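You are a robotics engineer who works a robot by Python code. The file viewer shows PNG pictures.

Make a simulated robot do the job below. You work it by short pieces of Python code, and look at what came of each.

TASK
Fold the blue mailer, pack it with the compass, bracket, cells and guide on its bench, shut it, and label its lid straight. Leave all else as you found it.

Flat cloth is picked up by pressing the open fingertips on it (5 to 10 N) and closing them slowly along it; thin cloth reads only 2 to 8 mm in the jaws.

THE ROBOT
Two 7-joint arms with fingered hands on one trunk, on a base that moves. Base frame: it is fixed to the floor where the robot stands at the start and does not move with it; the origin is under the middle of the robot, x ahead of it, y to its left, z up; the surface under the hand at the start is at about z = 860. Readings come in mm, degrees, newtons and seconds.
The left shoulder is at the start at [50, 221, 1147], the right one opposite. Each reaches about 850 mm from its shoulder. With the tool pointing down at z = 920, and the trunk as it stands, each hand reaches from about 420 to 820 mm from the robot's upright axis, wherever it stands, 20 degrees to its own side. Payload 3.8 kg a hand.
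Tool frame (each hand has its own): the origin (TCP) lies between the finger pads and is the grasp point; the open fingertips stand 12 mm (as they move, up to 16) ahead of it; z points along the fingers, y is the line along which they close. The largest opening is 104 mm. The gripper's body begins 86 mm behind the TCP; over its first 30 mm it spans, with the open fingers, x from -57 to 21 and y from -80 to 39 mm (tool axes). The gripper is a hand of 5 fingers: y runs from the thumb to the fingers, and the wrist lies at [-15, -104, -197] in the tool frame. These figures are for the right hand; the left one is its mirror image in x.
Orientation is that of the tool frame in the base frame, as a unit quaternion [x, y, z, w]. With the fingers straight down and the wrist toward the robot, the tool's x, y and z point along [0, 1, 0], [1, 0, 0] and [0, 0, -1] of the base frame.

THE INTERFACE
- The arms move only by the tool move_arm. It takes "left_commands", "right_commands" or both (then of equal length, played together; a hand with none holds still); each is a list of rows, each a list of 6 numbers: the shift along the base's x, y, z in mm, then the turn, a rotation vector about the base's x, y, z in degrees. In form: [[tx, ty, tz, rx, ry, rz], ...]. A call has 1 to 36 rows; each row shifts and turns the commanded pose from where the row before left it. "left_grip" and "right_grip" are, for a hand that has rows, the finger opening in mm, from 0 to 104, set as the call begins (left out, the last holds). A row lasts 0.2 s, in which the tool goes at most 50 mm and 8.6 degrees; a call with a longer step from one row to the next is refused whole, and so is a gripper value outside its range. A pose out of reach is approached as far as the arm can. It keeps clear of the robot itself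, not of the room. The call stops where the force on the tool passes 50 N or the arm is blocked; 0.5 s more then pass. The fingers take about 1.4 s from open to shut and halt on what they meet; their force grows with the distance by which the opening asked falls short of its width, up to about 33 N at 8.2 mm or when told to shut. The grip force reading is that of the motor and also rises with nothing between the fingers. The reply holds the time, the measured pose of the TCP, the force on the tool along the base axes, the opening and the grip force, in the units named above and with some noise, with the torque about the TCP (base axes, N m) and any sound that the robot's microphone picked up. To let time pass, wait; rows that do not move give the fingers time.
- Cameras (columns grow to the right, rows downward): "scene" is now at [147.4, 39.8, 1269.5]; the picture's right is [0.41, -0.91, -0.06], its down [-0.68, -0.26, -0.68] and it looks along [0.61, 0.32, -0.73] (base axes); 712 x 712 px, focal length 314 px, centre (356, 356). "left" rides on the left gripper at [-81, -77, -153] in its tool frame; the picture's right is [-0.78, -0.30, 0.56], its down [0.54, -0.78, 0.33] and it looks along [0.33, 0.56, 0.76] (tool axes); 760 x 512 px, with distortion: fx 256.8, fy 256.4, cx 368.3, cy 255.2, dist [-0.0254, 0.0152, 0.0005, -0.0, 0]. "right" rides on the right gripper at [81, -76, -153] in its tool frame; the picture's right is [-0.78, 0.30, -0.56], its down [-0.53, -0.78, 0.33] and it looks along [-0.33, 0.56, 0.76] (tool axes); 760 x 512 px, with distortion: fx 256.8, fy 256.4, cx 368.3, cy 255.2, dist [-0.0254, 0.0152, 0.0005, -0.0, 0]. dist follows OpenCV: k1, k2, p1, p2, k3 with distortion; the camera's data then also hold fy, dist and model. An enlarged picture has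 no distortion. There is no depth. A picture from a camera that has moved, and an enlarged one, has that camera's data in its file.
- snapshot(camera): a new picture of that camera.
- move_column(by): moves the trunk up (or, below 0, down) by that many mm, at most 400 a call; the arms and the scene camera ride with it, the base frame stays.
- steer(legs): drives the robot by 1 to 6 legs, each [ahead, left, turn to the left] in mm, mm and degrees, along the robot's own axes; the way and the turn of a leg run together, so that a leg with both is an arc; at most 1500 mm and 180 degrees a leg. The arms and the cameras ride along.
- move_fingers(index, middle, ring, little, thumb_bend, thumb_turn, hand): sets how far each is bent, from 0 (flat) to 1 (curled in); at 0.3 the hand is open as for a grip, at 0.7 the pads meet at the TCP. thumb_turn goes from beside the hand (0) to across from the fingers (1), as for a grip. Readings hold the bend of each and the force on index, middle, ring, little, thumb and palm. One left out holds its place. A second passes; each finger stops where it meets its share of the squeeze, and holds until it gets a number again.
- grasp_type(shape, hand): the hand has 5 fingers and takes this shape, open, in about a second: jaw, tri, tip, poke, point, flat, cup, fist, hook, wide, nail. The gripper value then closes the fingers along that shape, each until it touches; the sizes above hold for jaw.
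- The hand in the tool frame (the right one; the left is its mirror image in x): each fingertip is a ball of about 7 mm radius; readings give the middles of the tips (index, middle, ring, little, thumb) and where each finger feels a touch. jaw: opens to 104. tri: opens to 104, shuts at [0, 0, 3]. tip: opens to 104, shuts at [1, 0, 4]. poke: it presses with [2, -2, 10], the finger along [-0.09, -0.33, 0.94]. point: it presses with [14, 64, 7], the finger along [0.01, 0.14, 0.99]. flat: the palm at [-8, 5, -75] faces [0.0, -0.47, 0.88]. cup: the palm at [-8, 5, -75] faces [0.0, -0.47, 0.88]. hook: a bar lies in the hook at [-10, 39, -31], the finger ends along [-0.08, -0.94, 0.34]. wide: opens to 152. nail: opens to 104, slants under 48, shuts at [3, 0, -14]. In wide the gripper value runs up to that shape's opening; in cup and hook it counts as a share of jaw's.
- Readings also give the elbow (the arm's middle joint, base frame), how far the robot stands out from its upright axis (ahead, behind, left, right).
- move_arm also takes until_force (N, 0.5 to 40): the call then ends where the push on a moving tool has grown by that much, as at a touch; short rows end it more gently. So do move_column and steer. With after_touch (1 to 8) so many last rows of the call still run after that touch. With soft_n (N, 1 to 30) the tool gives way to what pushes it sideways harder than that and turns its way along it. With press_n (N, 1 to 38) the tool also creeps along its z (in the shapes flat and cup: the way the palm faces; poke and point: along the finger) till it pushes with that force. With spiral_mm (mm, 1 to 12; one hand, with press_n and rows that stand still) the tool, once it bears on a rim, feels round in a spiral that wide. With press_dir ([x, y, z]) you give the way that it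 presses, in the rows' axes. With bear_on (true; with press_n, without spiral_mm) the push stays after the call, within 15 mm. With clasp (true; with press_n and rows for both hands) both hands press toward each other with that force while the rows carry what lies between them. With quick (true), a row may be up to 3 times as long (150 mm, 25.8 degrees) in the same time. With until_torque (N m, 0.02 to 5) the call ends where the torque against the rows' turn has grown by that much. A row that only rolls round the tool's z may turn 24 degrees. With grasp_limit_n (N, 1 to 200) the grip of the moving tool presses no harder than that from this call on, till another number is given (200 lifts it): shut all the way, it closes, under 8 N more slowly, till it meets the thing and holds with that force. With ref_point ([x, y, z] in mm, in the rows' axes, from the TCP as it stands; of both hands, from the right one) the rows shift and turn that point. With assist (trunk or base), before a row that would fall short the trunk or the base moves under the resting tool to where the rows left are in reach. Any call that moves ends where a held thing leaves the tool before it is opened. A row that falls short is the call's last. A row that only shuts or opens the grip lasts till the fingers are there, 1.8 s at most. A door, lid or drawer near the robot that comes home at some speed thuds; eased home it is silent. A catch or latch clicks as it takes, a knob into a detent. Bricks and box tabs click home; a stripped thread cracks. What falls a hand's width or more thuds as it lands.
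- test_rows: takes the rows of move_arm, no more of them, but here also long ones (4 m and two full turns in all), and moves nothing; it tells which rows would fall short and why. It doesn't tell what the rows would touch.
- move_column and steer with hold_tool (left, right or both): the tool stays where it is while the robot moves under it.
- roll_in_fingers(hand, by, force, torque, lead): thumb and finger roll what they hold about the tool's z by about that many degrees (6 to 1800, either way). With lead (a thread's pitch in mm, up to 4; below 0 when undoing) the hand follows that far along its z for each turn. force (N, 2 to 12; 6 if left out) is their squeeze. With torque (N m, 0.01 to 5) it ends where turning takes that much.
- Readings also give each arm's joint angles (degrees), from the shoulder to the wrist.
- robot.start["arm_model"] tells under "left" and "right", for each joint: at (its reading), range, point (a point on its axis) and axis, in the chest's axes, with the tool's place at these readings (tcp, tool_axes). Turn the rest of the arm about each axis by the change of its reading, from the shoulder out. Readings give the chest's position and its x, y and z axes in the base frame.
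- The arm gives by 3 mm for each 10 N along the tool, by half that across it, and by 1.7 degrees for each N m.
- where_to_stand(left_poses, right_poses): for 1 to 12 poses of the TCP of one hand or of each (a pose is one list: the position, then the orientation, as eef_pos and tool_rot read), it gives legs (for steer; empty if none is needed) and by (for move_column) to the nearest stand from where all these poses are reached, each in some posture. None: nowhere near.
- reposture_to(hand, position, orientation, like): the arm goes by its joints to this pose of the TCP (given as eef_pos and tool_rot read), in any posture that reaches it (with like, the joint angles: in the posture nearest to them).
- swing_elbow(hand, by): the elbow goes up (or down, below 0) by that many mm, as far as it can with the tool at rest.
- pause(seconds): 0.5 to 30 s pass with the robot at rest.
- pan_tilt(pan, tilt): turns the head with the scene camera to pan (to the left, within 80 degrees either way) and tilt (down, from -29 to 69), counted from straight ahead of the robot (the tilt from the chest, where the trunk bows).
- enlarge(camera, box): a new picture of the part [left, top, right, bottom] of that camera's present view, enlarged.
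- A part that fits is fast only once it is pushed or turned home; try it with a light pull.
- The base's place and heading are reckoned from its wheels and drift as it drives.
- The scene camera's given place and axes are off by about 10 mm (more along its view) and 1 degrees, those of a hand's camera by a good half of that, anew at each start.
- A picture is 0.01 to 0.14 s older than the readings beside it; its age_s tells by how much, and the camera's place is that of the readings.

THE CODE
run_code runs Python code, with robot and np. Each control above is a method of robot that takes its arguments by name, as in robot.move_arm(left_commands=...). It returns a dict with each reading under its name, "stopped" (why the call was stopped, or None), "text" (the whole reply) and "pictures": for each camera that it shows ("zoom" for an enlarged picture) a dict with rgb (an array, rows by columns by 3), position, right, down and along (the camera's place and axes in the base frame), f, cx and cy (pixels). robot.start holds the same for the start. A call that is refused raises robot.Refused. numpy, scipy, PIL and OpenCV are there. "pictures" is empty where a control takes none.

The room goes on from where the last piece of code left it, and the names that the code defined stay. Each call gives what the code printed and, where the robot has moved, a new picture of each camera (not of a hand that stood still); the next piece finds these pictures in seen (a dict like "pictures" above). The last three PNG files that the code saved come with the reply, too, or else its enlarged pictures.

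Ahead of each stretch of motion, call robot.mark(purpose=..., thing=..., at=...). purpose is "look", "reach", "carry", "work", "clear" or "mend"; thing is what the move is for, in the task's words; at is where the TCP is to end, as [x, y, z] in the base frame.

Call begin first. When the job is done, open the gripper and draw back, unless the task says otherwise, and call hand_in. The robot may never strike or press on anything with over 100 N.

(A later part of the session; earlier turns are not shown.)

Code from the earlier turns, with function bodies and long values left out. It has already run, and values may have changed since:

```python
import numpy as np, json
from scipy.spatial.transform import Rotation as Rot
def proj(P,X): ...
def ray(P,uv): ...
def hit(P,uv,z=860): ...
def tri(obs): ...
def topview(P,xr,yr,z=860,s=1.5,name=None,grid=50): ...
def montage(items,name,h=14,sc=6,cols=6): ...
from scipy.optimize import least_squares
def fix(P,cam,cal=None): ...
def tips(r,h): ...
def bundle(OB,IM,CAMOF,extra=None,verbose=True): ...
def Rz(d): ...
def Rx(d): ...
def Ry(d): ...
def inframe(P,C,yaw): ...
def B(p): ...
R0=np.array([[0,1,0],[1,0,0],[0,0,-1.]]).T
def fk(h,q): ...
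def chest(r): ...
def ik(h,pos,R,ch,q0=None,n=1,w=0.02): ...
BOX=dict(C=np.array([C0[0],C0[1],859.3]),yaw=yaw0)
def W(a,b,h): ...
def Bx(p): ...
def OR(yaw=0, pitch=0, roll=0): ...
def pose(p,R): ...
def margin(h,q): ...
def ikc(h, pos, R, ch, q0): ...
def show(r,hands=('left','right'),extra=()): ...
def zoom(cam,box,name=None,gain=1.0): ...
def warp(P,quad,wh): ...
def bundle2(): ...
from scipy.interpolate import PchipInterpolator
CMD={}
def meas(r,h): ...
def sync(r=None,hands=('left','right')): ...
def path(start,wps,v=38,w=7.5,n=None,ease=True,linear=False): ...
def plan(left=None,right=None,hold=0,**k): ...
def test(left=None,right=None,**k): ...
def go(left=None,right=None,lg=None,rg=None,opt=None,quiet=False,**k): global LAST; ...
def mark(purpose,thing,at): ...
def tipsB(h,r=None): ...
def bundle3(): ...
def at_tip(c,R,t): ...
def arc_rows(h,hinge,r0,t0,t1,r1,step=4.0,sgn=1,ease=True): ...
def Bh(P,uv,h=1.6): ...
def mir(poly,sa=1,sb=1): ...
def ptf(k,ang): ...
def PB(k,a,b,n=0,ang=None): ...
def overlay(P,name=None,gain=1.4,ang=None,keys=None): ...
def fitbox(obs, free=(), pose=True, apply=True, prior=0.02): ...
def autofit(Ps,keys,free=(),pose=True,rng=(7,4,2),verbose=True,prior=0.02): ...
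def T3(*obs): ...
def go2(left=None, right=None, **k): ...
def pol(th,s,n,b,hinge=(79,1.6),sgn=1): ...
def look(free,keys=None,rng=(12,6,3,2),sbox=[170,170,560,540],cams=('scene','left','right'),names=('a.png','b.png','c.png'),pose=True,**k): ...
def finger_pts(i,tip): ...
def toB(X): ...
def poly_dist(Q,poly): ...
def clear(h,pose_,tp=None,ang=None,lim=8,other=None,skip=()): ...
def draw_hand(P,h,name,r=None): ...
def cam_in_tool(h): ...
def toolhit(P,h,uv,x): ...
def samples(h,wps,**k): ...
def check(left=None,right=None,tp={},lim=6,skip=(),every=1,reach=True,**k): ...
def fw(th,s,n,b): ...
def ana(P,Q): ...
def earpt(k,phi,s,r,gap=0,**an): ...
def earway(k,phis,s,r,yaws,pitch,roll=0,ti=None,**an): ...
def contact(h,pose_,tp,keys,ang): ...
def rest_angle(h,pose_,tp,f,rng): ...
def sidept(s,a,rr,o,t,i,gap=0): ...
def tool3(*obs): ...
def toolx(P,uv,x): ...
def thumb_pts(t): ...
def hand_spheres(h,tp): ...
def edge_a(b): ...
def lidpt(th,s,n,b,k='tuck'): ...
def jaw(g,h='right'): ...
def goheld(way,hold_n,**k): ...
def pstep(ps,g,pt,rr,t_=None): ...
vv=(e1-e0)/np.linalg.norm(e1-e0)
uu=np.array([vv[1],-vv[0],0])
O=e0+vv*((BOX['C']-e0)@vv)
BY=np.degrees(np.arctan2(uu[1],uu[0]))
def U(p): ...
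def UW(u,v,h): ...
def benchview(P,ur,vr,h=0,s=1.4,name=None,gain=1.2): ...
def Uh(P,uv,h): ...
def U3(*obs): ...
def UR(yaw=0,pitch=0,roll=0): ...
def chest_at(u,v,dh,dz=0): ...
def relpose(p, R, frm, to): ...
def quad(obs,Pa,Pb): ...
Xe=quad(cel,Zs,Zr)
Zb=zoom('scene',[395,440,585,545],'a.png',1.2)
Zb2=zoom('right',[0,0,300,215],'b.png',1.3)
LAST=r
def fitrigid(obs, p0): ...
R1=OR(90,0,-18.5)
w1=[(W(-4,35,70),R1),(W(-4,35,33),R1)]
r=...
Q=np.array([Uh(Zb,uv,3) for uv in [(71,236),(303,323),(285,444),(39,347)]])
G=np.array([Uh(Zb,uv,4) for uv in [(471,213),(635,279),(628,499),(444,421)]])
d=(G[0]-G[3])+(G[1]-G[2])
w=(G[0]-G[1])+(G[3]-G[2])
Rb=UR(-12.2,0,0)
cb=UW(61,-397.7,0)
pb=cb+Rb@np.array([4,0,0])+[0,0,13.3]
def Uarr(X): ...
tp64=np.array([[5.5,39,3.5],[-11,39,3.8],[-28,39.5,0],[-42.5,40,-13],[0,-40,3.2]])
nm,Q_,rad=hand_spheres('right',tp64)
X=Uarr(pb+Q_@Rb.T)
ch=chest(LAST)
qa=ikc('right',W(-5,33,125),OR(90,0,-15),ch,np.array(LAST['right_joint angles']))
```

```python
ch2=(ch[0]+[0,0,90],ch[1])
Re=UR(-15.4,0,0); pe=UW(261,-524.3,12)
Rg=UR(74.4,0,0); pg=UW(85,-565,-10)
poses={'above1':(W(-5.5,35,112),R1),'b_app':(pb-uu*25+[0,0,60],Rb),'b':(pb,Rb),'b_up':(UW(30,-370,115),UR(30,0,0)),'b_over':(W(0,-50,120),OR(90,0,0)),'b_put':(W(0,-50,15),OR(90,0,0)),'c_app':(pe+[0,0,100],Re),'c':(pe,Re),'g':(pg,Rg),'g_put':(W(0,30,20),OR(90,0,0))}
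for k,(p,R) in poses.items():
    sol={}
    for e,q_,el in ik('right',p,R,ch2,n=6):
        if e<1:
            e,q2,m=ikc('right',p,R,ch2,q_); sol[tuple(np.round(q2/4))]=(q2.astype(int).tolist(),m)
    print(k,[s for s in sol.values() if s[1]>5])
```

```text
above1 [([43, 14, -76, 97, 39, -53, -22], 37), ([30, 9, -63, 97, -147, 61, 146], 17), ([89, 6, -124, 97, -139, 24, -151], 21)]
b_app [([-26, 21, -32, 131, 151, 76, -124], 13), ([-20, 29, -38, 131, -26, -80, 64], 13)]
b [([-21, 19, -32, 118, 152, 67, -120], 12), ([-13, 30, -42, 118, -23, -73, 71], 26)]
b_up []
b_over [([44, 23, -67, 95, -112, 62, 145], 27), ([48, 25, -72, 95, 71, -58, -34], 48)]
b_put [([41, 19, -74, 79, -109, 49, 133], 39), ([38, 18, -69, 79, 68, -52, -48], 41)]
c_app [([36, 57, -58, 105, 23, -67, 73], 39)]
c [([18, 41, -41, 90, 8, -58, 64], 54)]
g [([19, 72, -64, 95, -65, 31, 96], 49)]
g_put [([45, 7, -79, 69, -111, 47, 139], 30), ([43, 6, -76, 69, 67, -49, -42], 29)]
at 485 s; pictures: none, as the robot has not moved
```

```python
S2=(-365,-199,6.7)
chS2=chest_at(*S2); print(chS2[0][2],ch[0][2]); chS2=(np.array([*chS2[0][:2],ch[0][2]]),chS2[1])
def sideR(psi,h='right',tilt=0):
    s=1 if h=='right' else -1; c,si=np.cos(np.radians(psi)),np.sin(np.radians(psi))
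    z=np.array([si,s*c,0]); y=np.array([c,-s*si,0]); x=np.cross(y,z)
    return Rz(BOX['yaw'])@Ry(-tilt)@np.stack([x,y,z],1)
poses.update({'wing0':(W(90,-162,186),sideR(25,tilt=-4)),'wing1':(W(45,-112,190),sideR(75,tilt=-4)),'wing2':(W(-10,-112,141),sideR(70,tilt=10)),'tuck0':(W(100,-30,281),OR(10,28,0)),'tuck1':(W(42,-30,225),OR(10,85,0)),'lab':(UW(125,-398,77),UR(-5,70,0))})
del poses['above1']
def sols(h,p,R,ch_,n=6):
    sol={}
    for e,q_,el in ik(h,p,R,ch_,n=n):
        if e<1:
            e,q2,m=ikc(h,p,R,ch_,q_); sol[tuple(np.round(q2/4))]=(q2.astype(int).tolist(),m)
    return [s for s in sol.values() if s[1]>5]
for k,(p,R) in poses.items(): print(k,sols('right',p,R,chS2))
```

```text
1288.5 1287.5
b_app [([32, 71, -61, 133, 22, -76, 85], 11), ([-58, 128, 23, 133, 30, -60, 122], 8)]
b [([20, 61, -52, 121, 14, -71, 80], 23)]
b_up [([26, 81, -46, 134, 48, -49, 37], 10), ([-39, 115, 12, 134, 39, -30, 68], 10), ([-7, 14, 7, 134, -151, 90, 166], 6)]
b_over [([75, 38, -85, 85, -74, 58, 127], 45), ([61, 35, -66, 85, 93, -68, -51], 47)]
b_put [([61, 32, -80, 74, -80, 55, 118], 54), ([50, 29, -62, 74, 86, -64, -61], 51)]
c_app [([56, 58, -61, 82, 45, -60, 50], 55), ([106, -16, 131, 82, -73, -31, -62], 7)]
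c [([43, 49, -51, 71, 35, -52, 47], 63)]
g [([37, 72, -62, 74, -56, 55, 89], 60), ([11, 58, -16, 74, 99, -70, -84], 45), ([85, 4, 126, 74, 105, 86, 27], 21)]
g_put [([63, 21, -83, 69, -83, 53, 125], 44), ([54, 19, -67, 69, 83, -61, -55], 42)]
wing0 [([21, 52, -40, 97, 68, 5, 76], 47), ([9, 34, -16, 97, -88, 14, -145], 27)]
wing1 [([3, 11, -35, 109, 112, 61, -20], 34), ([-1, 5, -30, 109, -71, -56, 157], 15)]
wing2 [([-5, 18, -39, 102, 86, 59, 14], 41), ([11, 30, -59, 102, -79, -76, -165], 7)]
tuck0 [([68, 35, -67, 108, 19, -68, 62], 36), ([99, 37, -102, 108, -152, 59, -95], 12)]
tuck1 [([13, 23, -47, 100, 68, 46, -55], 44)]
lab [([-13, 33, -27, 100, 73, 54, -51], 44)]
at 485 s; pictures: none, as the robot has not moved
```

```python
mark('clear','compass',W(-15,25,135))
r=robot.move_arm(right_commands=[[0]*6],right_grip=84); LAST=r
r=go2(right=[(W(-6,34,75),R1),(W(-15,25,135),OR(86,4,-12))],quiet=True); show(r,('right',))
Zs=zoom('scene',[190,280,470,520],'a.png',1.4)
```

```text
t 487.2 stopped None 
right box [-15.8  23.9 136. ] ypr [ 86.    3.6 -12.2] F [-0.3  0.7  0.4] gap 83.1 ff [0.0, 0.0, 0.0, 0.0, 0.0, 0.1] q [48, 16, -67, 110, -131, 67, 166]
  | right joints allow a turn about the tool's z of: [20.0, -360.0]
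at 487 s; pictures: scene, right, a.png
```

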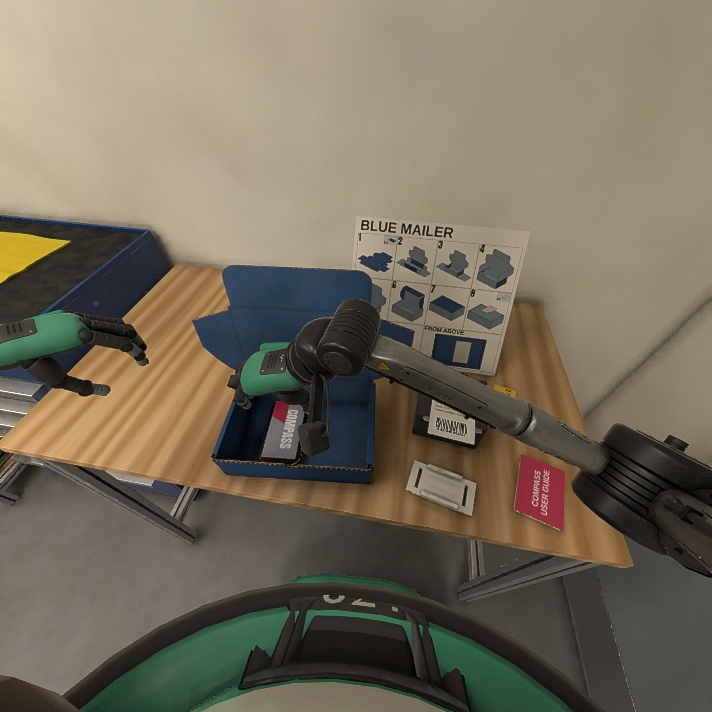

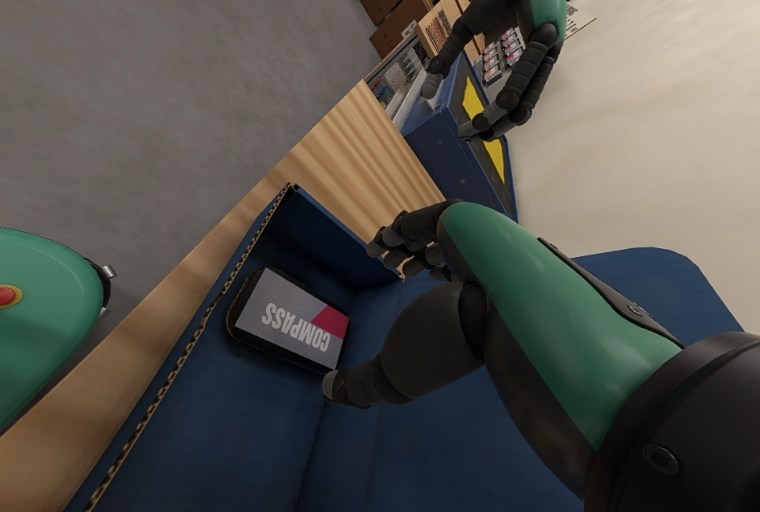

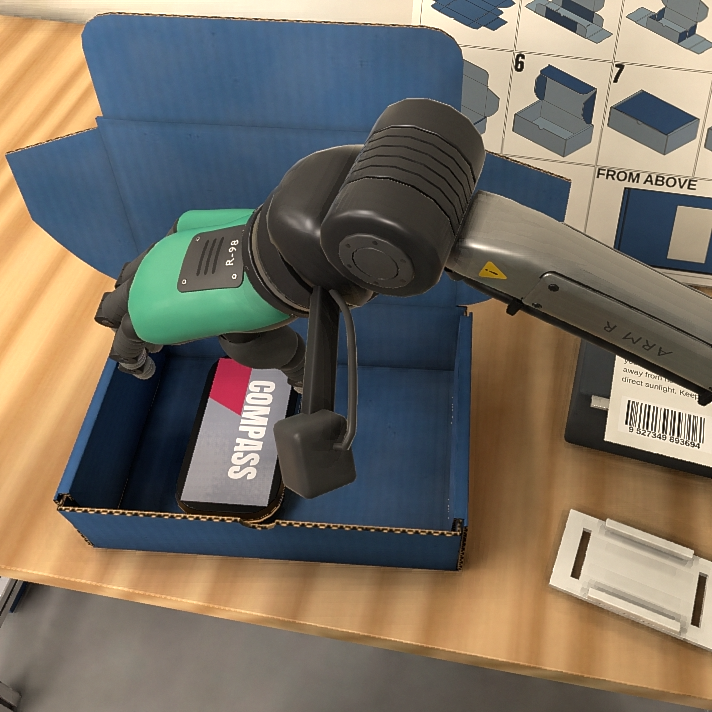

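```python
x,y,hd=LAST['robot x, y, heading']; t2=UW(S2[0],S2[1],0)
d=Rz(-hd)@np.array([t2[0]-x,t2[1]-y,0]); leg=[round(float(d[0])),round(float(d[1])),round(float(BY+S2[2]-hd),1)]
print(leg)
mark('reach','bracket',pb)
r=robot.steer(legs=[leg]); LAST=r; sync(r); show(r)
print(r['robot x, y, heading'],U([*r['robot x, y, heading'][:2],860]),U(r['right_eef_pos']),U(r['left_eef_pos']))
```

```text
[-107, 101, 2.2]
t 489.5 stopped None 
left box [-127.8  358.2  190.9] ypr [-44.3  20.   -0.2] F [-0.9 -0.4  0.1] gap 50.1 ff [0.0, 0.0, 0.1, 0.0, 0.1, 0.0] q [51, 115, -76, 120, 164, -32, -91]
right box [-125.3  138.3  136.7] ypr [ 88.1   3.8 -11.9] F [ 0.3  0.2 -0.8] gap 83.1 ff [0.0, 0.0, 0.0, 0.1, 0.0, 0.0] q [48, 16, -66, 110, -131, 67, 166]
[6.3, 121.0, -4.6] [-365.  -202.9    0. ] [-29.  -20.1 136.7] [-57.2 198.1 190.9]
at 489 s; pictures: scene, right, left
```

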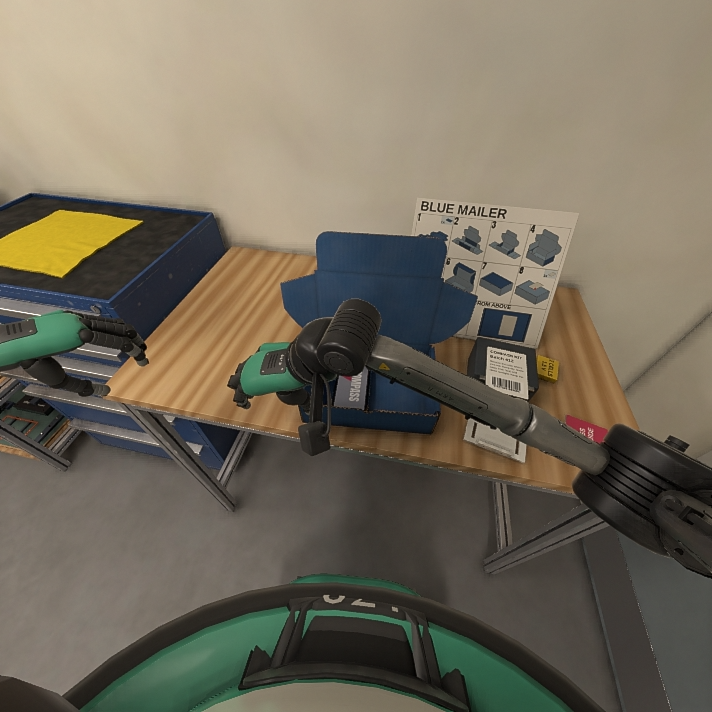

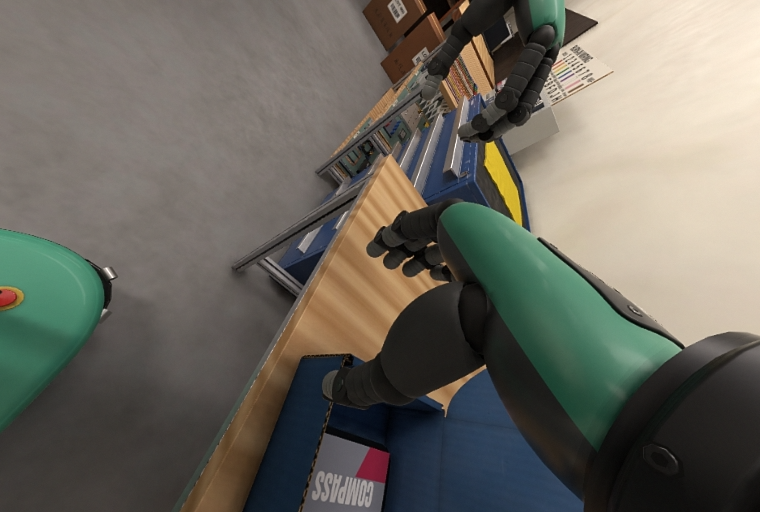

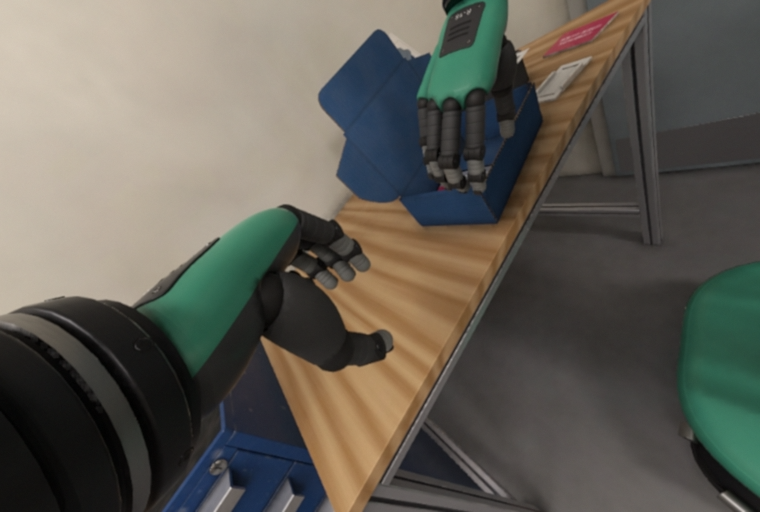

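```python
Zs=zoom('scene',[450,340,610,500],'a.png',1.2)
ch=chest(LAST); q0=np.array(LAST['right_joint angles'])
app=(pb-uu*30+[0,0,85],Rb)
e,q1,m=ikc('right',*app,ch,np.array([32,71,-61,130,22,-76,85.])); print(e,q1,m)
def fkw(h,q,ch_):
    p,R,J=fk(h,q); return ch_[0]+ch_[1]@p,ch_[1]@R
def ypr(R,y0=BY): return np.round(Rot.from_matrix(Rz(-y0)@R@R0.T).as_euler('ZYX',degrees=True)*[1,-1,1])
for t in np.linspace(0,1,9):
    p,R=fkw('right',q0+(q1-q0)*t,ch); print(round(t,2),U(p),ypr(R),np.round(q0+(q1-q0)*t))
```

```text
0.0 [ 40.  73. -65. 138.  25. -80.  87.] 6
0.0 [-30.2 -19.7 136.2] [ 95.   4. -12.] [  48.   16.  -66.  110. -131.   67.  166.]
0.12 [-67.3  -3.7 169.9] [101.  22.  -6.] [  47.   24.  -66.  114. -112.   49.  156.]
0.25 [-75.2  -2.3 224.2] [97. 41.  0.] [ 46.  31. -66. 117. -92.  30. 146.]
0.38 [-45.3 -18.8 275.8] [77. 56. 13.] [ 45.  38. -66. 121. -73.  12. 136.]
0.5 [ 13.7 -56.4 300.1] [42. 58. 35.] [ 44.  45. -66. 124. -53.  -7. 127.]
0.62 [  77.  -116.7  282.4] [16. 49. 44.] [ 43.  52. -66. 128. -34. -25. 117.]
0.75 [ 113.8 -198.1  226.2] [ 2. 35. 36.] [ 42.  59. -65. 131. -14. -43. 107.]
0.88 [ 100.  -293.4  154.1] [-5. 18. 20.] [ 41.  66. -65. 135.   5. -62.  97.]
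1.0 [  30. -391.   99.] [-12.   0.  -0.] [ 40.  73. -65. 138.  25. -80.  87.]
at 489 s; pictures: a.png
```

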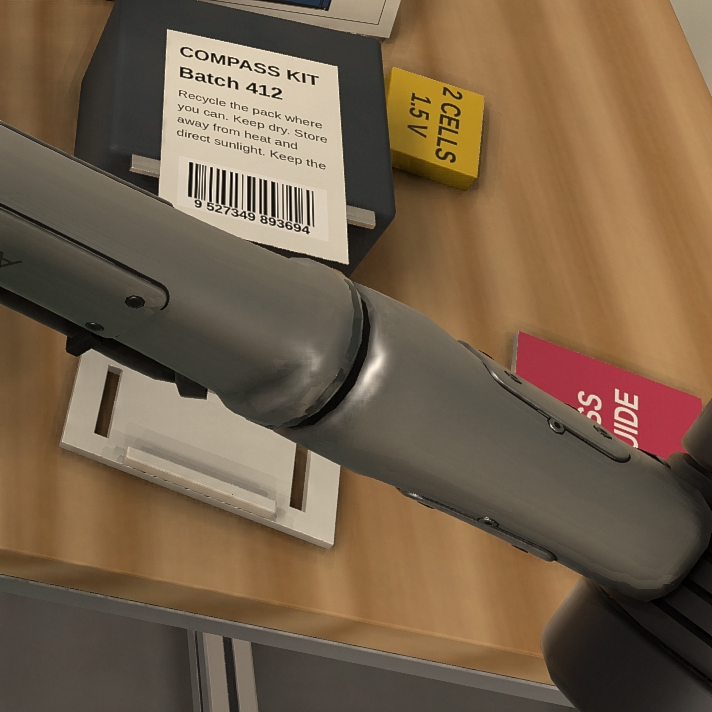

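```python
print('bracket NR',Uh(Zs,(333,544),3),'was',Q[2],' NL',Uh(Zs,(61,443),3),'was',Q[3])
print('guide FL',Uh(Zs,(519,331),4),'was',G[0],'cells FL',Uh(Zs,(394,67),12.7),Xe[0],'FR',Uh(Zs,(485,96),12.7),Xe[1])
print('label FR',Uh(Zs,(349,263),77))
app=(pb-uu*30+[0,0,70],Rb)
def wristpath(h,q0,q1,pts,ch_,ts):
    out=[]; f_=PchipInterpolator(np.linspace(0,1,len(pts)),np.array(pts)); qp=q0.copy()
    for t in ts:
        ql=q0+(q1-q0)*t
        def f(x):
            q=np.r_[x,ql[4:]]; p,R=fkw(h,q,ch_); return np.r_[p-f_(t),0.3*(x-ql[:4])]
        s=least_squares(f,qp[:4]); qp=np.r_[s.x,ql[4:]]; p,R=fkw(h,qp,ch_); out.append((p,R)); print(round(t,2),U(p),ypr(R),np.round(qp))
    return out
wp=wristpath('right',q0,q1,[CMD['right'][0],UW(10,-170,175),app[0]],ch,[.2,.4,.6,.8])
for w_ in ([app],wp+[app],[(UW(0,-170,165),UR(45,35,15)),app],[(UW(0,-170,165),UR(45,20,0)),app]):
    a=plan(right=w_); print(len(a['right_commands']),robot.test_rows(**a)['text'].split('\n')[0][:300])
```

```text
bracket NR [  25.6 -446.3    3. ] was [  23.3 -445.7    3. ]  NL [  48.  -338.5    3. ] was [  45.8 -338.     3. ]
guide FL [ 147.9 -544.     4. ] was [ 146.2 -543.6    4. ] cells FL [ 297.7 -511.3   12.7] [ 295.2 -510.9   12.4] FR [ 286.6 -553.9   12.7] [ 283.6 -553.7   13.4]
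label FR [ 112.1 -435.5   77. ]
0.2 [-11.8 -71.7 165. ] [92. 27. -4.] [  46.   39.  -65.  116. -100.   38.  150.]
0.4 [   3.  -134.7  174.2] [63. 42. 14.] [ 40.  58. -68. 123. -69.   8. 135.]
0.6 [  16.8 -207.4  170.3] [26. 36. 30.] [ 35.  72. -72. 136. -37. -21. 119.]
0.8 [  26.  -294.4  137.9] [ 4. 19. 21.] [ 35.  78. -71. 144.  -6. -51. 103.]
16 right hand would fall short: row 6, 7, 8, 9, 10, 11, 12, 13, 14, 15, 16 (row 6: joint 5, 7 at its end (1 is at the shoulder); short by 5.0 mm and 2.0 degrees; another posture of the arm reaches the last pose; with assist the robot looks for a place from which the rows are in reach)
22 right hand would fall short: row 16, 17, 18, 19, 20, 21, 22 (row 16: the arm would meet the robot's body; short by 11.0 mm and 4.0 degrees; another posture of the arm reaches the last pose; with assist the robot looks for a place from which the rows are in reach)
19 right hand would fall short: row 13, 14, 15, 16, 17, 18, 19 (row 13: joint 4, 5, 7 at its end (1 is at the shoulder); short by 12.0 mm and 4.0 degrees; another posture of the arm reaches the last pose; with assist the robot looks for a place from which the rows are in reach)
17 right hand would fall short: row 8, 9, 10, 11, 12, 13, 14, 15, 16 (row 8: joint 5, 7 at its end (1 is at the shoulder); short by 10.0 mm and 4.0 degrees; another posture of the arm reaches the last pose; with assist the robot looks for a place from which the rows are in reach)
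at 489 s; pictures: scene
```

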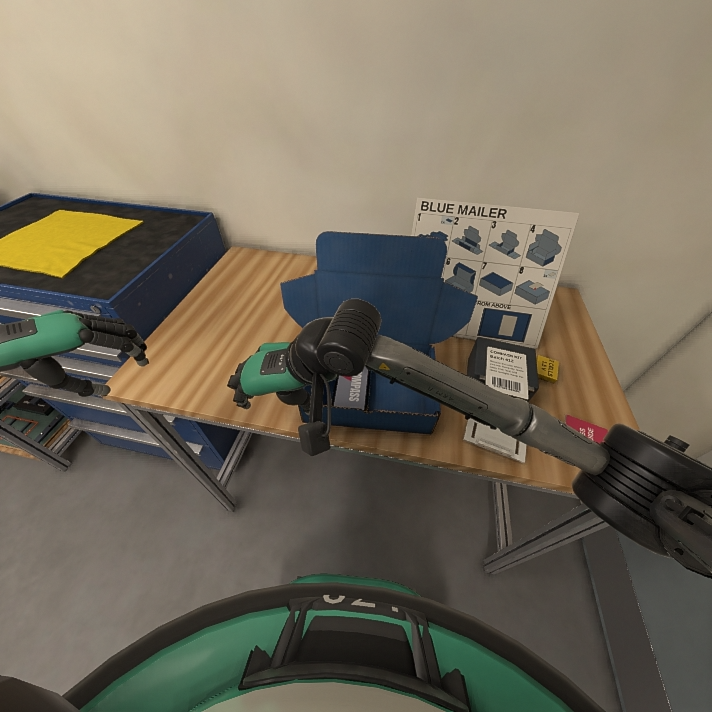

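```python
cb=UW(63,-398.2,0); pb=cb+Rb@np.array([4,0,0])+[0,0,13.3]
app=(pb-uu*24+[0,0,62],Rb); low=(pb-uu*20+[0,0,22],Rb); low2=(pb-uu*3+[0,0,15],Rb)
wp=wristpath('right',q0,q1,[CMD['right'][0],UW(10,-70,185),UW(60,-175,200),UW(75,-300,155),app[0]],ch,[.2,.4,.6,.8])
for w_ in (wp+[app,low,low2],):
    a=plan(right=w_); print(len(a['right_commands']),robot.test_rows(**a)['text'].split('\n')[0][:300])
check(right=wp+[app,low,low2],tp={'right':tp64},reach=False,lim=25)
```

```text
0.2 [  1.5 -56.7 179.1] [92. 29. -5.] [  47.   36.  -64.  113. -100.   38.  150.]
0.4 [  43.2 -127.6  196.9] [63. 45. 12.] [ 42.  55. -66. 119. -69.   8. 135.]
0.6 [  68.6 -225.5  189.6] [25. 40. 26.] [ 38.  71. -68. 131. -37. -21. 119.]
0.8 [  74.  -320.2  142.3] [ 1. 23. 19.] [ 37.  77. -69. 138.  -6. -51. 103.]
24 right hand would fall short: row 17, 18, 19, 20, 21, 22 (row 17: the arm would meet the robot's body; short by 22.0 mm and 7.0 degrees; another posture of the arm reaches the last pose; with assist the robot looks for a place from which the rows are in reach)
22 right [ -96. -242.   35.] ['table:thT 24']
23 right [ -80. -244.   28.] ['table:thT 17']
at 489 s; pictures: scene
```

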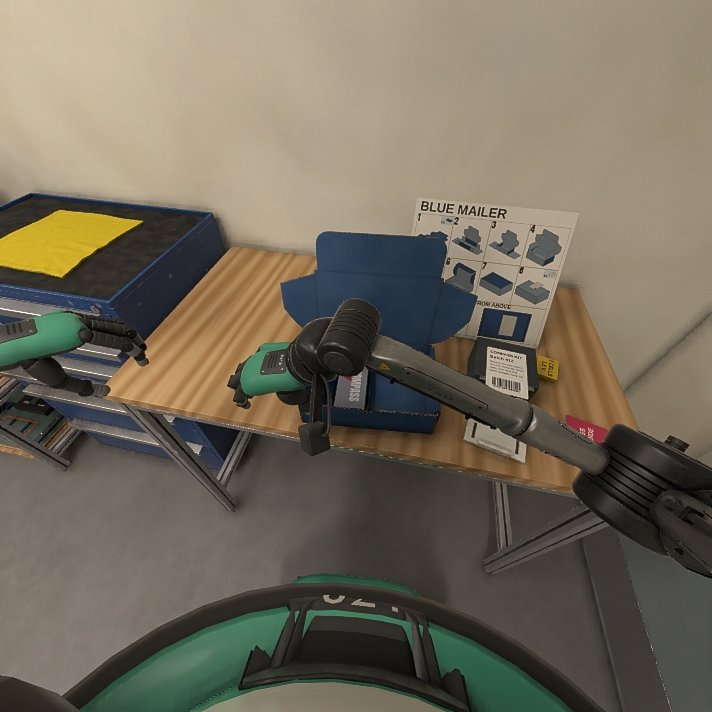

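```python
import re,itertools
def tst(h,w_,**k):
    a=plan(**{h:w_},**k); n=len(a[h+'_commands'])
    t=robot.test_rows(**a)['text'].split('\n')[0]
    return n,('OK' if t.startswith('every') else t[28:190])
pre=wp[:3]
for nm,c in {
 'yaw20':[(UW(75,-320,140),UR(22,15,10)),(UW(48,-395,75),UR(15,0,0)),(UW(48,-395,38),UR(-3,0,0)),low2],
 'yaw30':[(UW(75,-340,140),UR(32,15,10)),(UW(55,-405,75),UR(30,0,0)),(UW(50,-398,38),UR(5,0,0)),low2],
 'right':[(UW(85,-340,150),UR(15,15,10)),(UW(50,-440,85),UR(0,0,0)),(UW(45,-410,38),UR(-10,0,0)),low2],
 'back':[(UW(75,-320,140),UR(5,5,15)),(UW(42,-395,75),UR(-10,-15,5)),(UW(48,-395,38),UR(-12,-8,0)),low2],
 'back2':[(UW(75,-320,140),UR(5,0,10)),(UW(42,-395,75),UR(-10,-22,0)),(UW(48,-395,38),UR(-12,-10,0)),low2],
 }.items():
    print(nm,tst('right',pre+c))
```

```text
yaw20 (24, ' row 20, 21, 22, 23, 24 (row 20: joint 5, 7 at its end (1 is at the shoulder); short by 10.0 mm and 3.0 degrees; another posture of the arm reaches the last pose;')
yaw30 (26, ' row 22, 23, 24, 25, 26 (row 22: joint 5, 7 at its end (1 is at the shoulder); short by 4.0 mm and 2.0 degrees; another posture of the arm reaches the last pose; ')
right (24, ' row 20, 21, 22, 23, 24 (row 20: joint 5, 7 at its end (1 is at the shoulder); short by 20.0 mm and 4.0 degrees; another posture of the arm reaches the last pose;')
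back (26, " row 17, 18, 19, 20, 21, 22, 23 (row 17: the arm would meet the robot's body; short by 13.0 mm and 6.0 degrees; another posture of the arm reaches the last pose; ")
back2 (27, " row 17, 18, 19, 20, 21, 22, 23 (row 17: the arm would meet the robot's body; short by 14.0 mm and 7.0 degrees; another posture of the arm reaches the last pose; ")
at 489 s; pictures: scene
```

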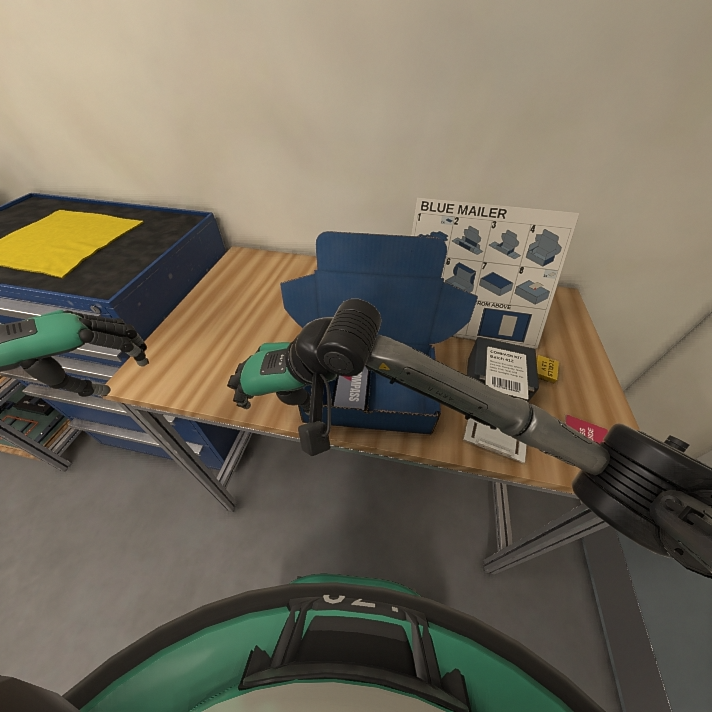

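```python
end=[(UW(75,-320,140),UR(15,15,10)),(UW(46,-395,75),UR(5,0,0)),(UW(46,-395,38),UR(-8,0,0)),low2]
res={}
for dp in (-24,-16,-8,0,8):
    row=[]
    for dr in (-20,-10,0,10,20):
        D=Rz(BY+60)@Ry(-dp)@Rx(dr)@Rz(-BY-60)
        w_=[wp[0],(wp[1][0],D@wp[1][1]),(wp[2][0],D@wp[2][1])]+end
        n,t=tst('right',w_); res[dp,dr]=w_
        m=re.search(r'\(row (\d+): (.{22})',t); row.append('OK%d'%n if t=='OK' else m.group(1)+m.group(2))
    print(dp,row)
```

```text
-24 ['17joint 5, 7 at its end ', '16joint 5, 7 at its end ', '17joint 5, 7 at its end ', '14the arm would meet the', '15the arm would meet the']
-16 ['17joint 5, 7 at its end ', '16joint 5, 7 at its end ', '16joint 5, 7 at its end ', '18joint 5, 7 at its end ', '14the arm would meet the']
-8 ['18joint 5, 7 at its end ', '17joint 5, 7 at its end ', '17joint 5, 7 at its end ', '18joint 5, 7 at its end ', '15the arm would meet the']
0 ['19joint 5, 7 at its end ', '18joint 5, 7 at its end ', '18joint 5, 7 at its end ', '19joint 5, 7 at its end ', '21joint 5, 7 at its end ']
8 ['20joint 5, 7 at its end ', 'OK25', 'OK25', 'OK26', 'OK27']
at 489 s; pictures: scene
```

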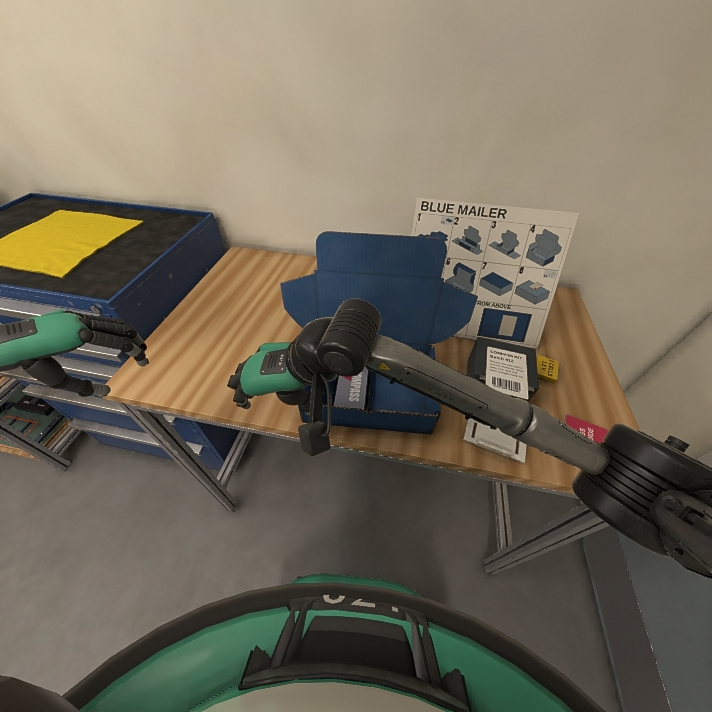

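```python
for dp in (12,16):
    D=Rz(BY+60)@Ry(-dp)@Rx(3)@Rz(-BY-60)
    w_=[wp[0],(wp[1][0],D@wp[1][1]),(wp[2][0],D@wp[2][1])]+end; res[dp]=w_
    print(dp,tst('right',w_),tst('right',w_[:5]))
w_=res[12]
check(right=w_[:5],tp={'right':tp64},reach=False,lim=25)
if tst('right',w_)[1]=='OK' and tst('right',w_[:5])[1]=='OK':
    mark('reach','bracket',pb)
    r=go(right=w_[:5],rg=64,quiet=True); show(r,('right',)); print(U(r['right_eef_pos']))
```

```text
12 (26, 'OK') (24, 'OK')
16 (27, 'OK') (25, 'OK')
t 495.2 stopped None 
right box [ -93.4 -244.2   75.8] ypr [-1.7  0.1 -0.1] F [0.7 0.7 0.6] gap 63.6 ff [0.1, 0.0, 0.0, 0.1, 0.0, 0.1] q [38, 77, -66, 133, 27, -61, 71]
  | right joints allow a turn about the tool's z of: [110.0, -230.0]
[  47.1 -396.2   75.8]
at 495 s; pictures: scene, right
```

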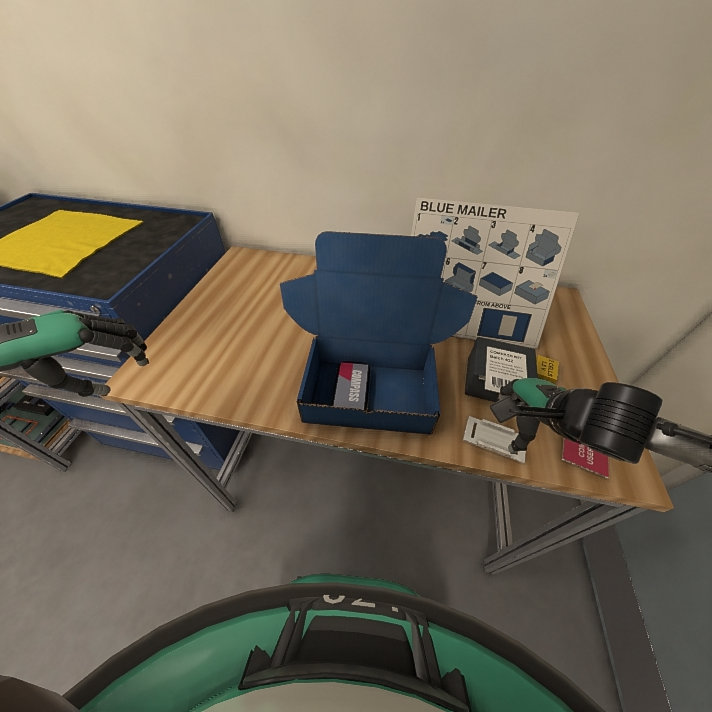

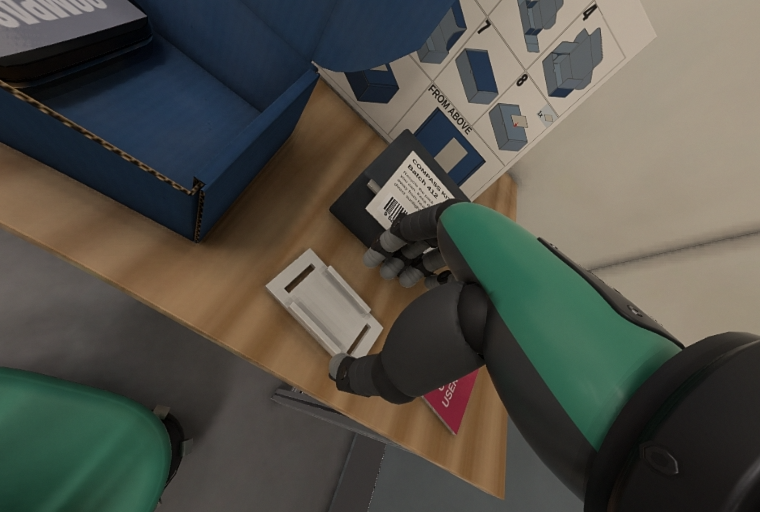

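```python
Zr=zoom('right',[250,230,400,380],'b.png',1.3)
Zs=zoom('scene',[450,390,560,500],'c.png',1.3)
Ps=look(['lid','back','tuck'],keys=['base','back','lid','tuck','wL','wR','oL','oR'],sbox=[260,215,490,445],names=('a.png',None,None))
```

```text
shift [ 0.9 -0.9] dyaw -0.21 {'lid': 0.2, 'back': 84.6, 'tuck': -2.7} n [189, 174, 79] med 1.0
at 495 s; pictures: b.png, c.png, a.png
```

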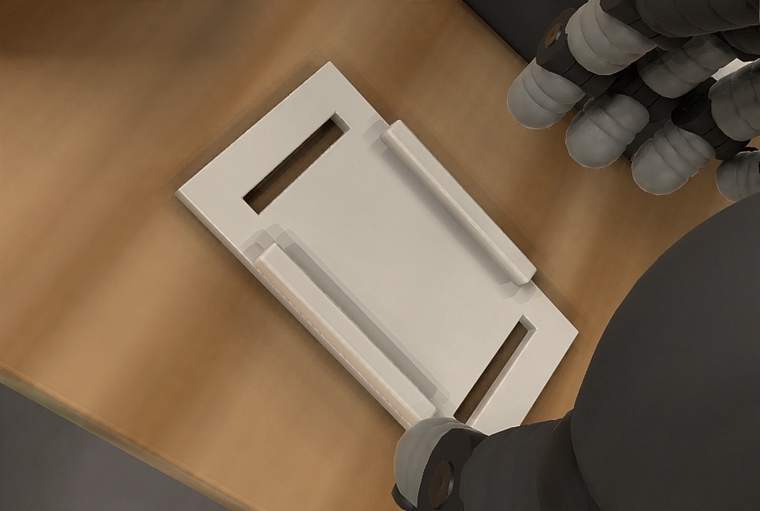

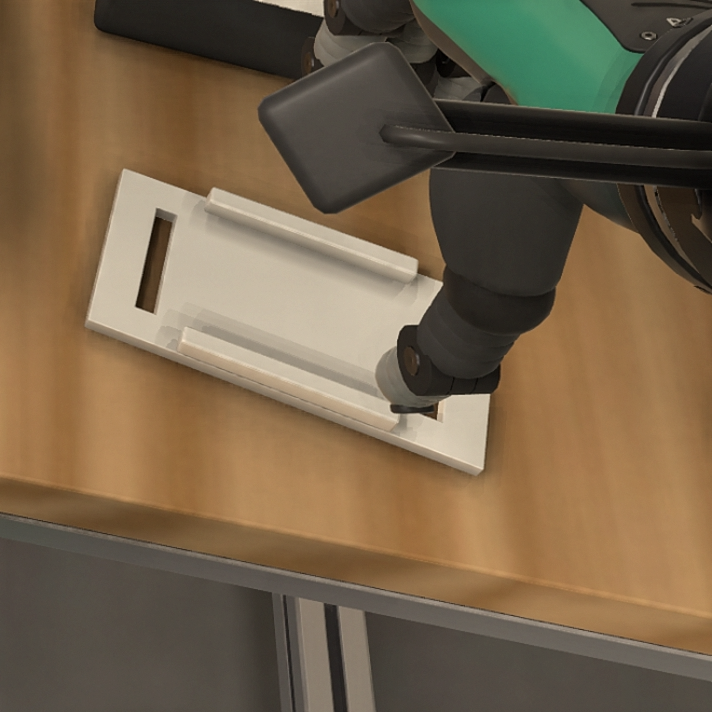

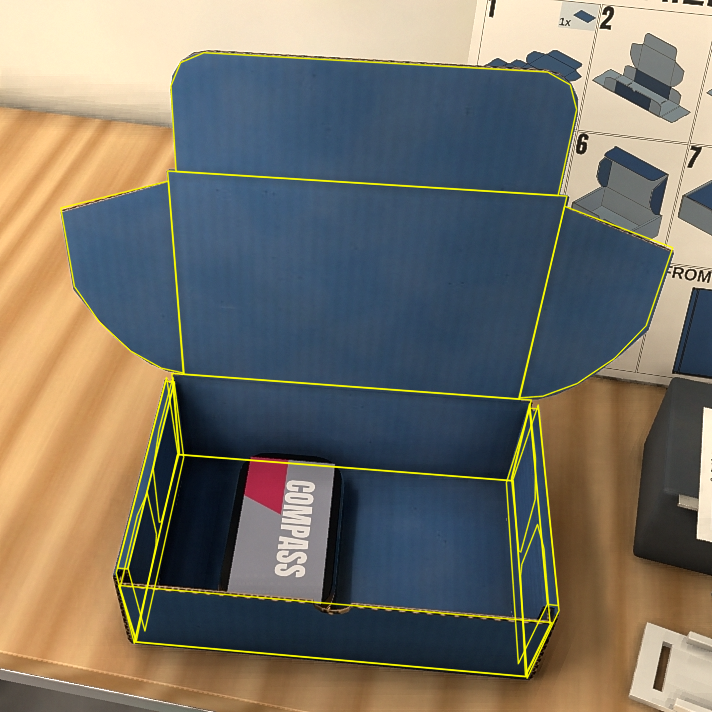

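```python
for nm,a,b in [('FL',(124,168),(330,61)),('NL',(86,322),(176,191)),('rail far L',(212,188),(399,120)),('rail far R',(417,260),(536,269)),('rail near L in',(186,328),(274,243))]:
    print(nm,U3((Zs,a),(Zr,b)))
print('R cam',[Uh(Zr,uv,3.5).tolist() for uv in [(330,61),(176,191),(578,332)]])
print('S cam',[Uh(Zs,uv,3.5).tolist() for uv in [(124,168),(86,322),(483,469)]])
dn=[(UW(39,-394,55),UR(-2,0,0)),(UW(42,-394,34),UR(-10,0,0)),(pb-uu*2+[0,0,15],Rb),(pb,Rb)]
print(tst('right',dn))
pB=(W(4,-50,15),OR(90,0,0))
up=[(pb+[0,0,14],Rb),(UW(42,-394,40),UR(-5,0,0)),(UW(32,-385,75),UR(12,0,0)),(UW(45,-350,118),UR(40,0,0)),(W(-15,-110,128),OR(70,0,0)),(W(3,-50,110),OR(90,0,0)),(W(4,-50,50),OR(90,0,0)),pB]
print(tst('right',dn+up))
```

```text
FL (array([ 101.2, -349.4,    6. ]), array([0.1, 0.1]))
NL (array([  47.4, -337.5,    3.3]), array([0.2, 0.2]))
rail far L (array([  96.9, -374.3,   10.2]), array([0.1, 0.1]))
rail far R (array([  85.2, -433.2,    8.8]), array([0.2, 0.2]))
rail near L in (array([  47.2, -363.6,   11. ]), array([0.4, 0.4]))
R cam [[102.9, -349.7, 3.5], [47.4, -337.4, 3.5], [79.0, -456.9, 3.5]]
S cam [[102.7, -350.2, 3.5], [47.1, -337.6, 3.5], [24.9, -445.7, 3.5]]
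(4, 'OK')
(23, 'OK')
at 495 s; pictures: scene
```

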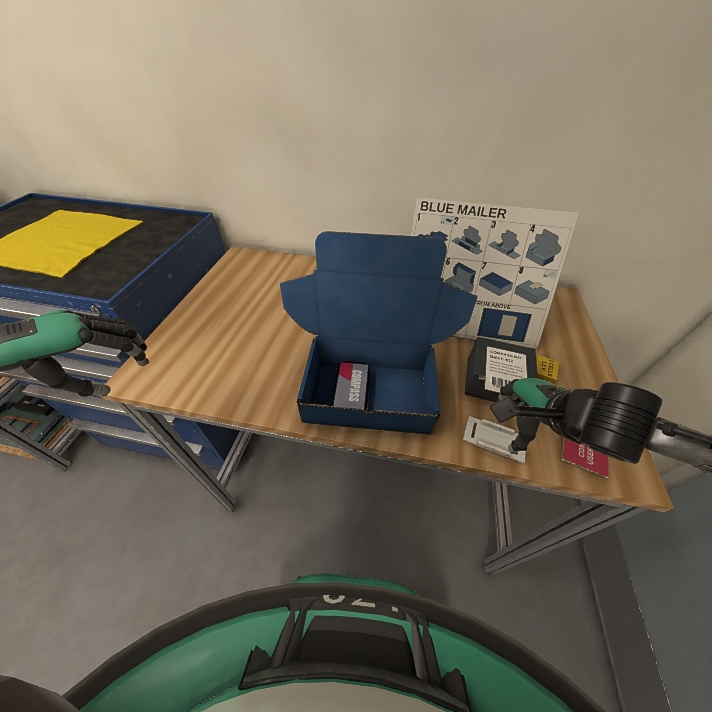

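```python
cb=UW(63.5,-397.5,0); Rb=UR(-12.4,0,0); pb=cb+Rb@np.array([4,0,0])+[0,0,12.2]
dn=[(UW(39,-394,55),UR(-2,0,0)),(UW(43,-393,34),UR(-10,0,0)),(pb+[0,0,15],Rb),(pb,Rb)]
r=go(right=dn,rg=68,n=8,quiet=True); show(r,('right',)); print(U(r['right_eef_pos']),U(pb),[U(p).tolist() for p in tips(r,'right')])
Zr=zoom('right',[250,190,470,410],'b.png',1.5)
```

```text
t 497.1 stopped None 
right box [ -75.9 -243.5   11.5] ypr [-18.7  -0.1  -0.2] F [-0.4 -0.3  1.5] gap 67.1 ff [0.0, 0.7, 0.1, 0.1, 0.1, 0.1] q [35, 64, -69, 122, 16, -71, 88]
  | right joints allow a turn about the tool's z of: [100.0, -50.0]
[  64.5 -394.2   11.5] [  64.4 -393.6   12.2] [[106.6, -396.9, 7.4], [102.3, -413.2, 7.3], [99.3, -430.7, 11.2], [97.7, -443.9, 23.0], [24.0, -385.5, 8.6]]
at 497 s; pictures: scene, right, b.png
```

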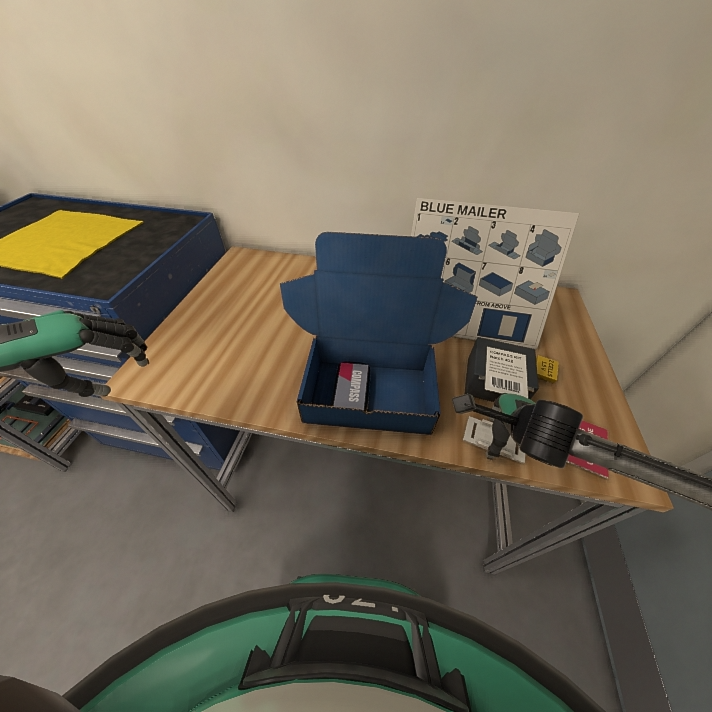

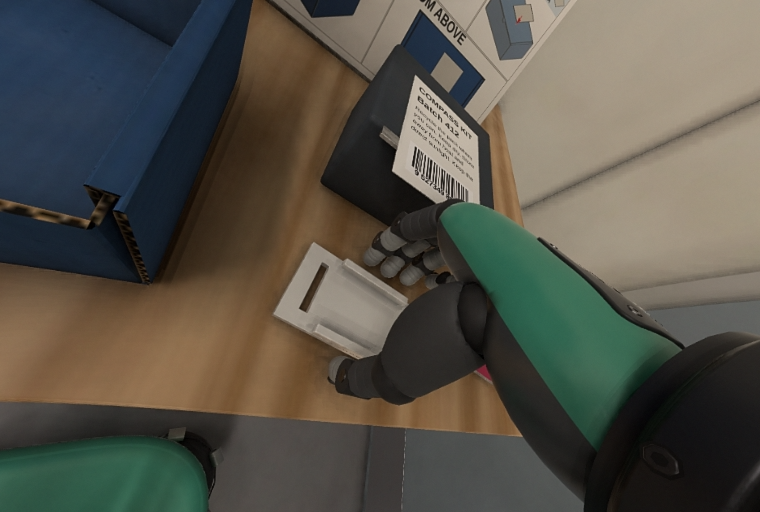

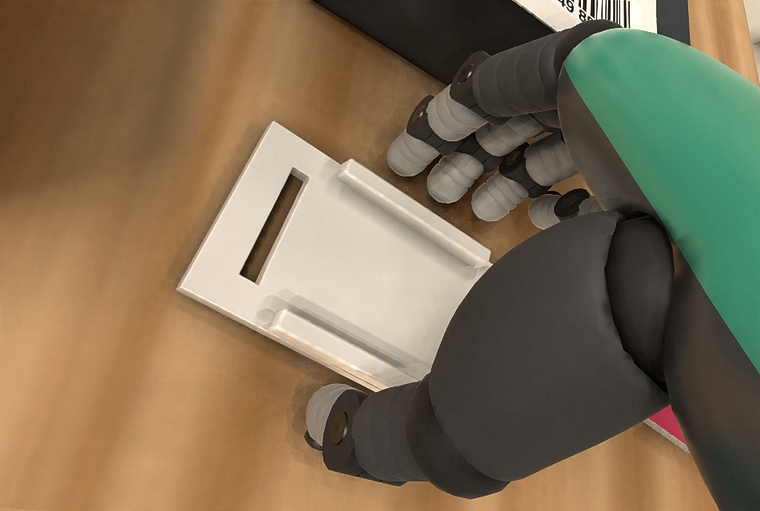

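```python
r=robot.move_arm(right_commands=[[0]*6],right_grip=44,grasp_limit_n=10); LAST=r; show(r,('right',))
print(r['right_fingertips'],r['right_grasp_force'])
print(tst('right',up[:-2]))
```

```text
t 498.1 stopped None 
right box [ -75.9 -243.7   11.3] ypr [-18.7  -0.   -0.3] F [-0.6  1.7  0.6] gap 51.3 ff [5.1, 2.7, 1.3, 0.1, 9.5, 0.1] q [35, 64, -70, 122, 15, -71, 88]
  | right joints allow a turn about the tool's z of: [100.0, -50.0]
[[6.0, 33.6, 4.5], [-11.0, 34.0, 3.7], [-28.2, 32.8, -0.1], [-42.1, 31.2, -12.0], [0.8, -32.3, 3.0]] 9.7
(17, 'OK')
at 498 s; pictures: scene, right
```

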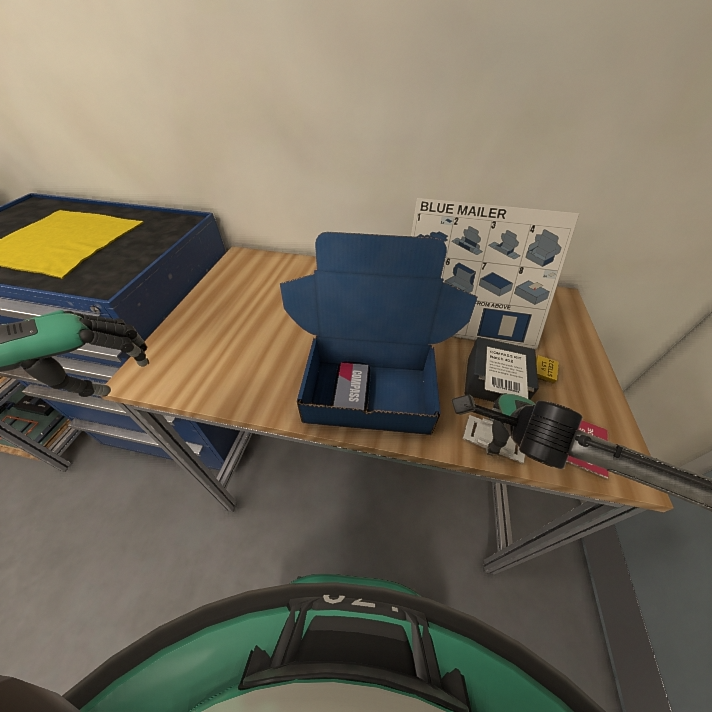

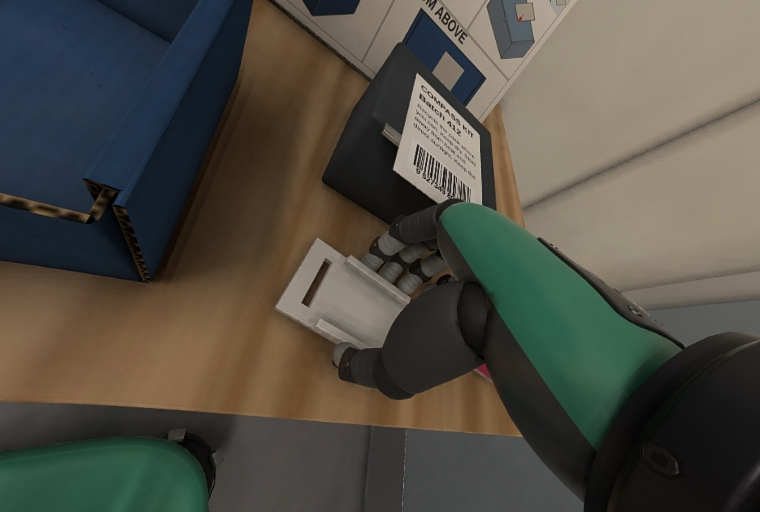

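```python
up=[(pb+[0,0,14],Rb),(UW(42,-394,40),UR(-5,0,0)),(UW(32,-385,75),UR(12,0,0)),(UW(45,-350,120),UR(40,0,0)),(W(-15,-110,130),OR(70,0,0)),(W(2,-50,108),OR(90,0,0))]
check(right=up,tp={'right':r['right_fingertips']},reach=False,lim=14,skip=('table',))
mark('carry','bracket',pB[0])
r=go(right=up,quiet=True); show(r,('right',)); print(r['right_fingertips'])
Zs=zoom('scene',[270,280,480,490],'a.png',1.4)
```

```text
t 501.9 stopped None 
right box [  2.1 -48.4 107.7] ypr [90.  -0.1  0.1] F [-0.9 -0.3 -0.3] gap 50.8 ff [5.2, 2.5, 1.6, 0.0, 9.2, 0.0] q [61, 34, -68, 85, 93, -66, -50]
  | right joints allow a turn about the tool's z of: [210.0, -120.0]
[[7.4, 32.7, 3.7], [-11.4, 32.6, 4.4], [-28.2, 32.8, -0.1], [-41.8, 29.6, -12.2], [0.4, -32.9, 3.3]]
at 502 s; pictures: scene, right, a.png
```

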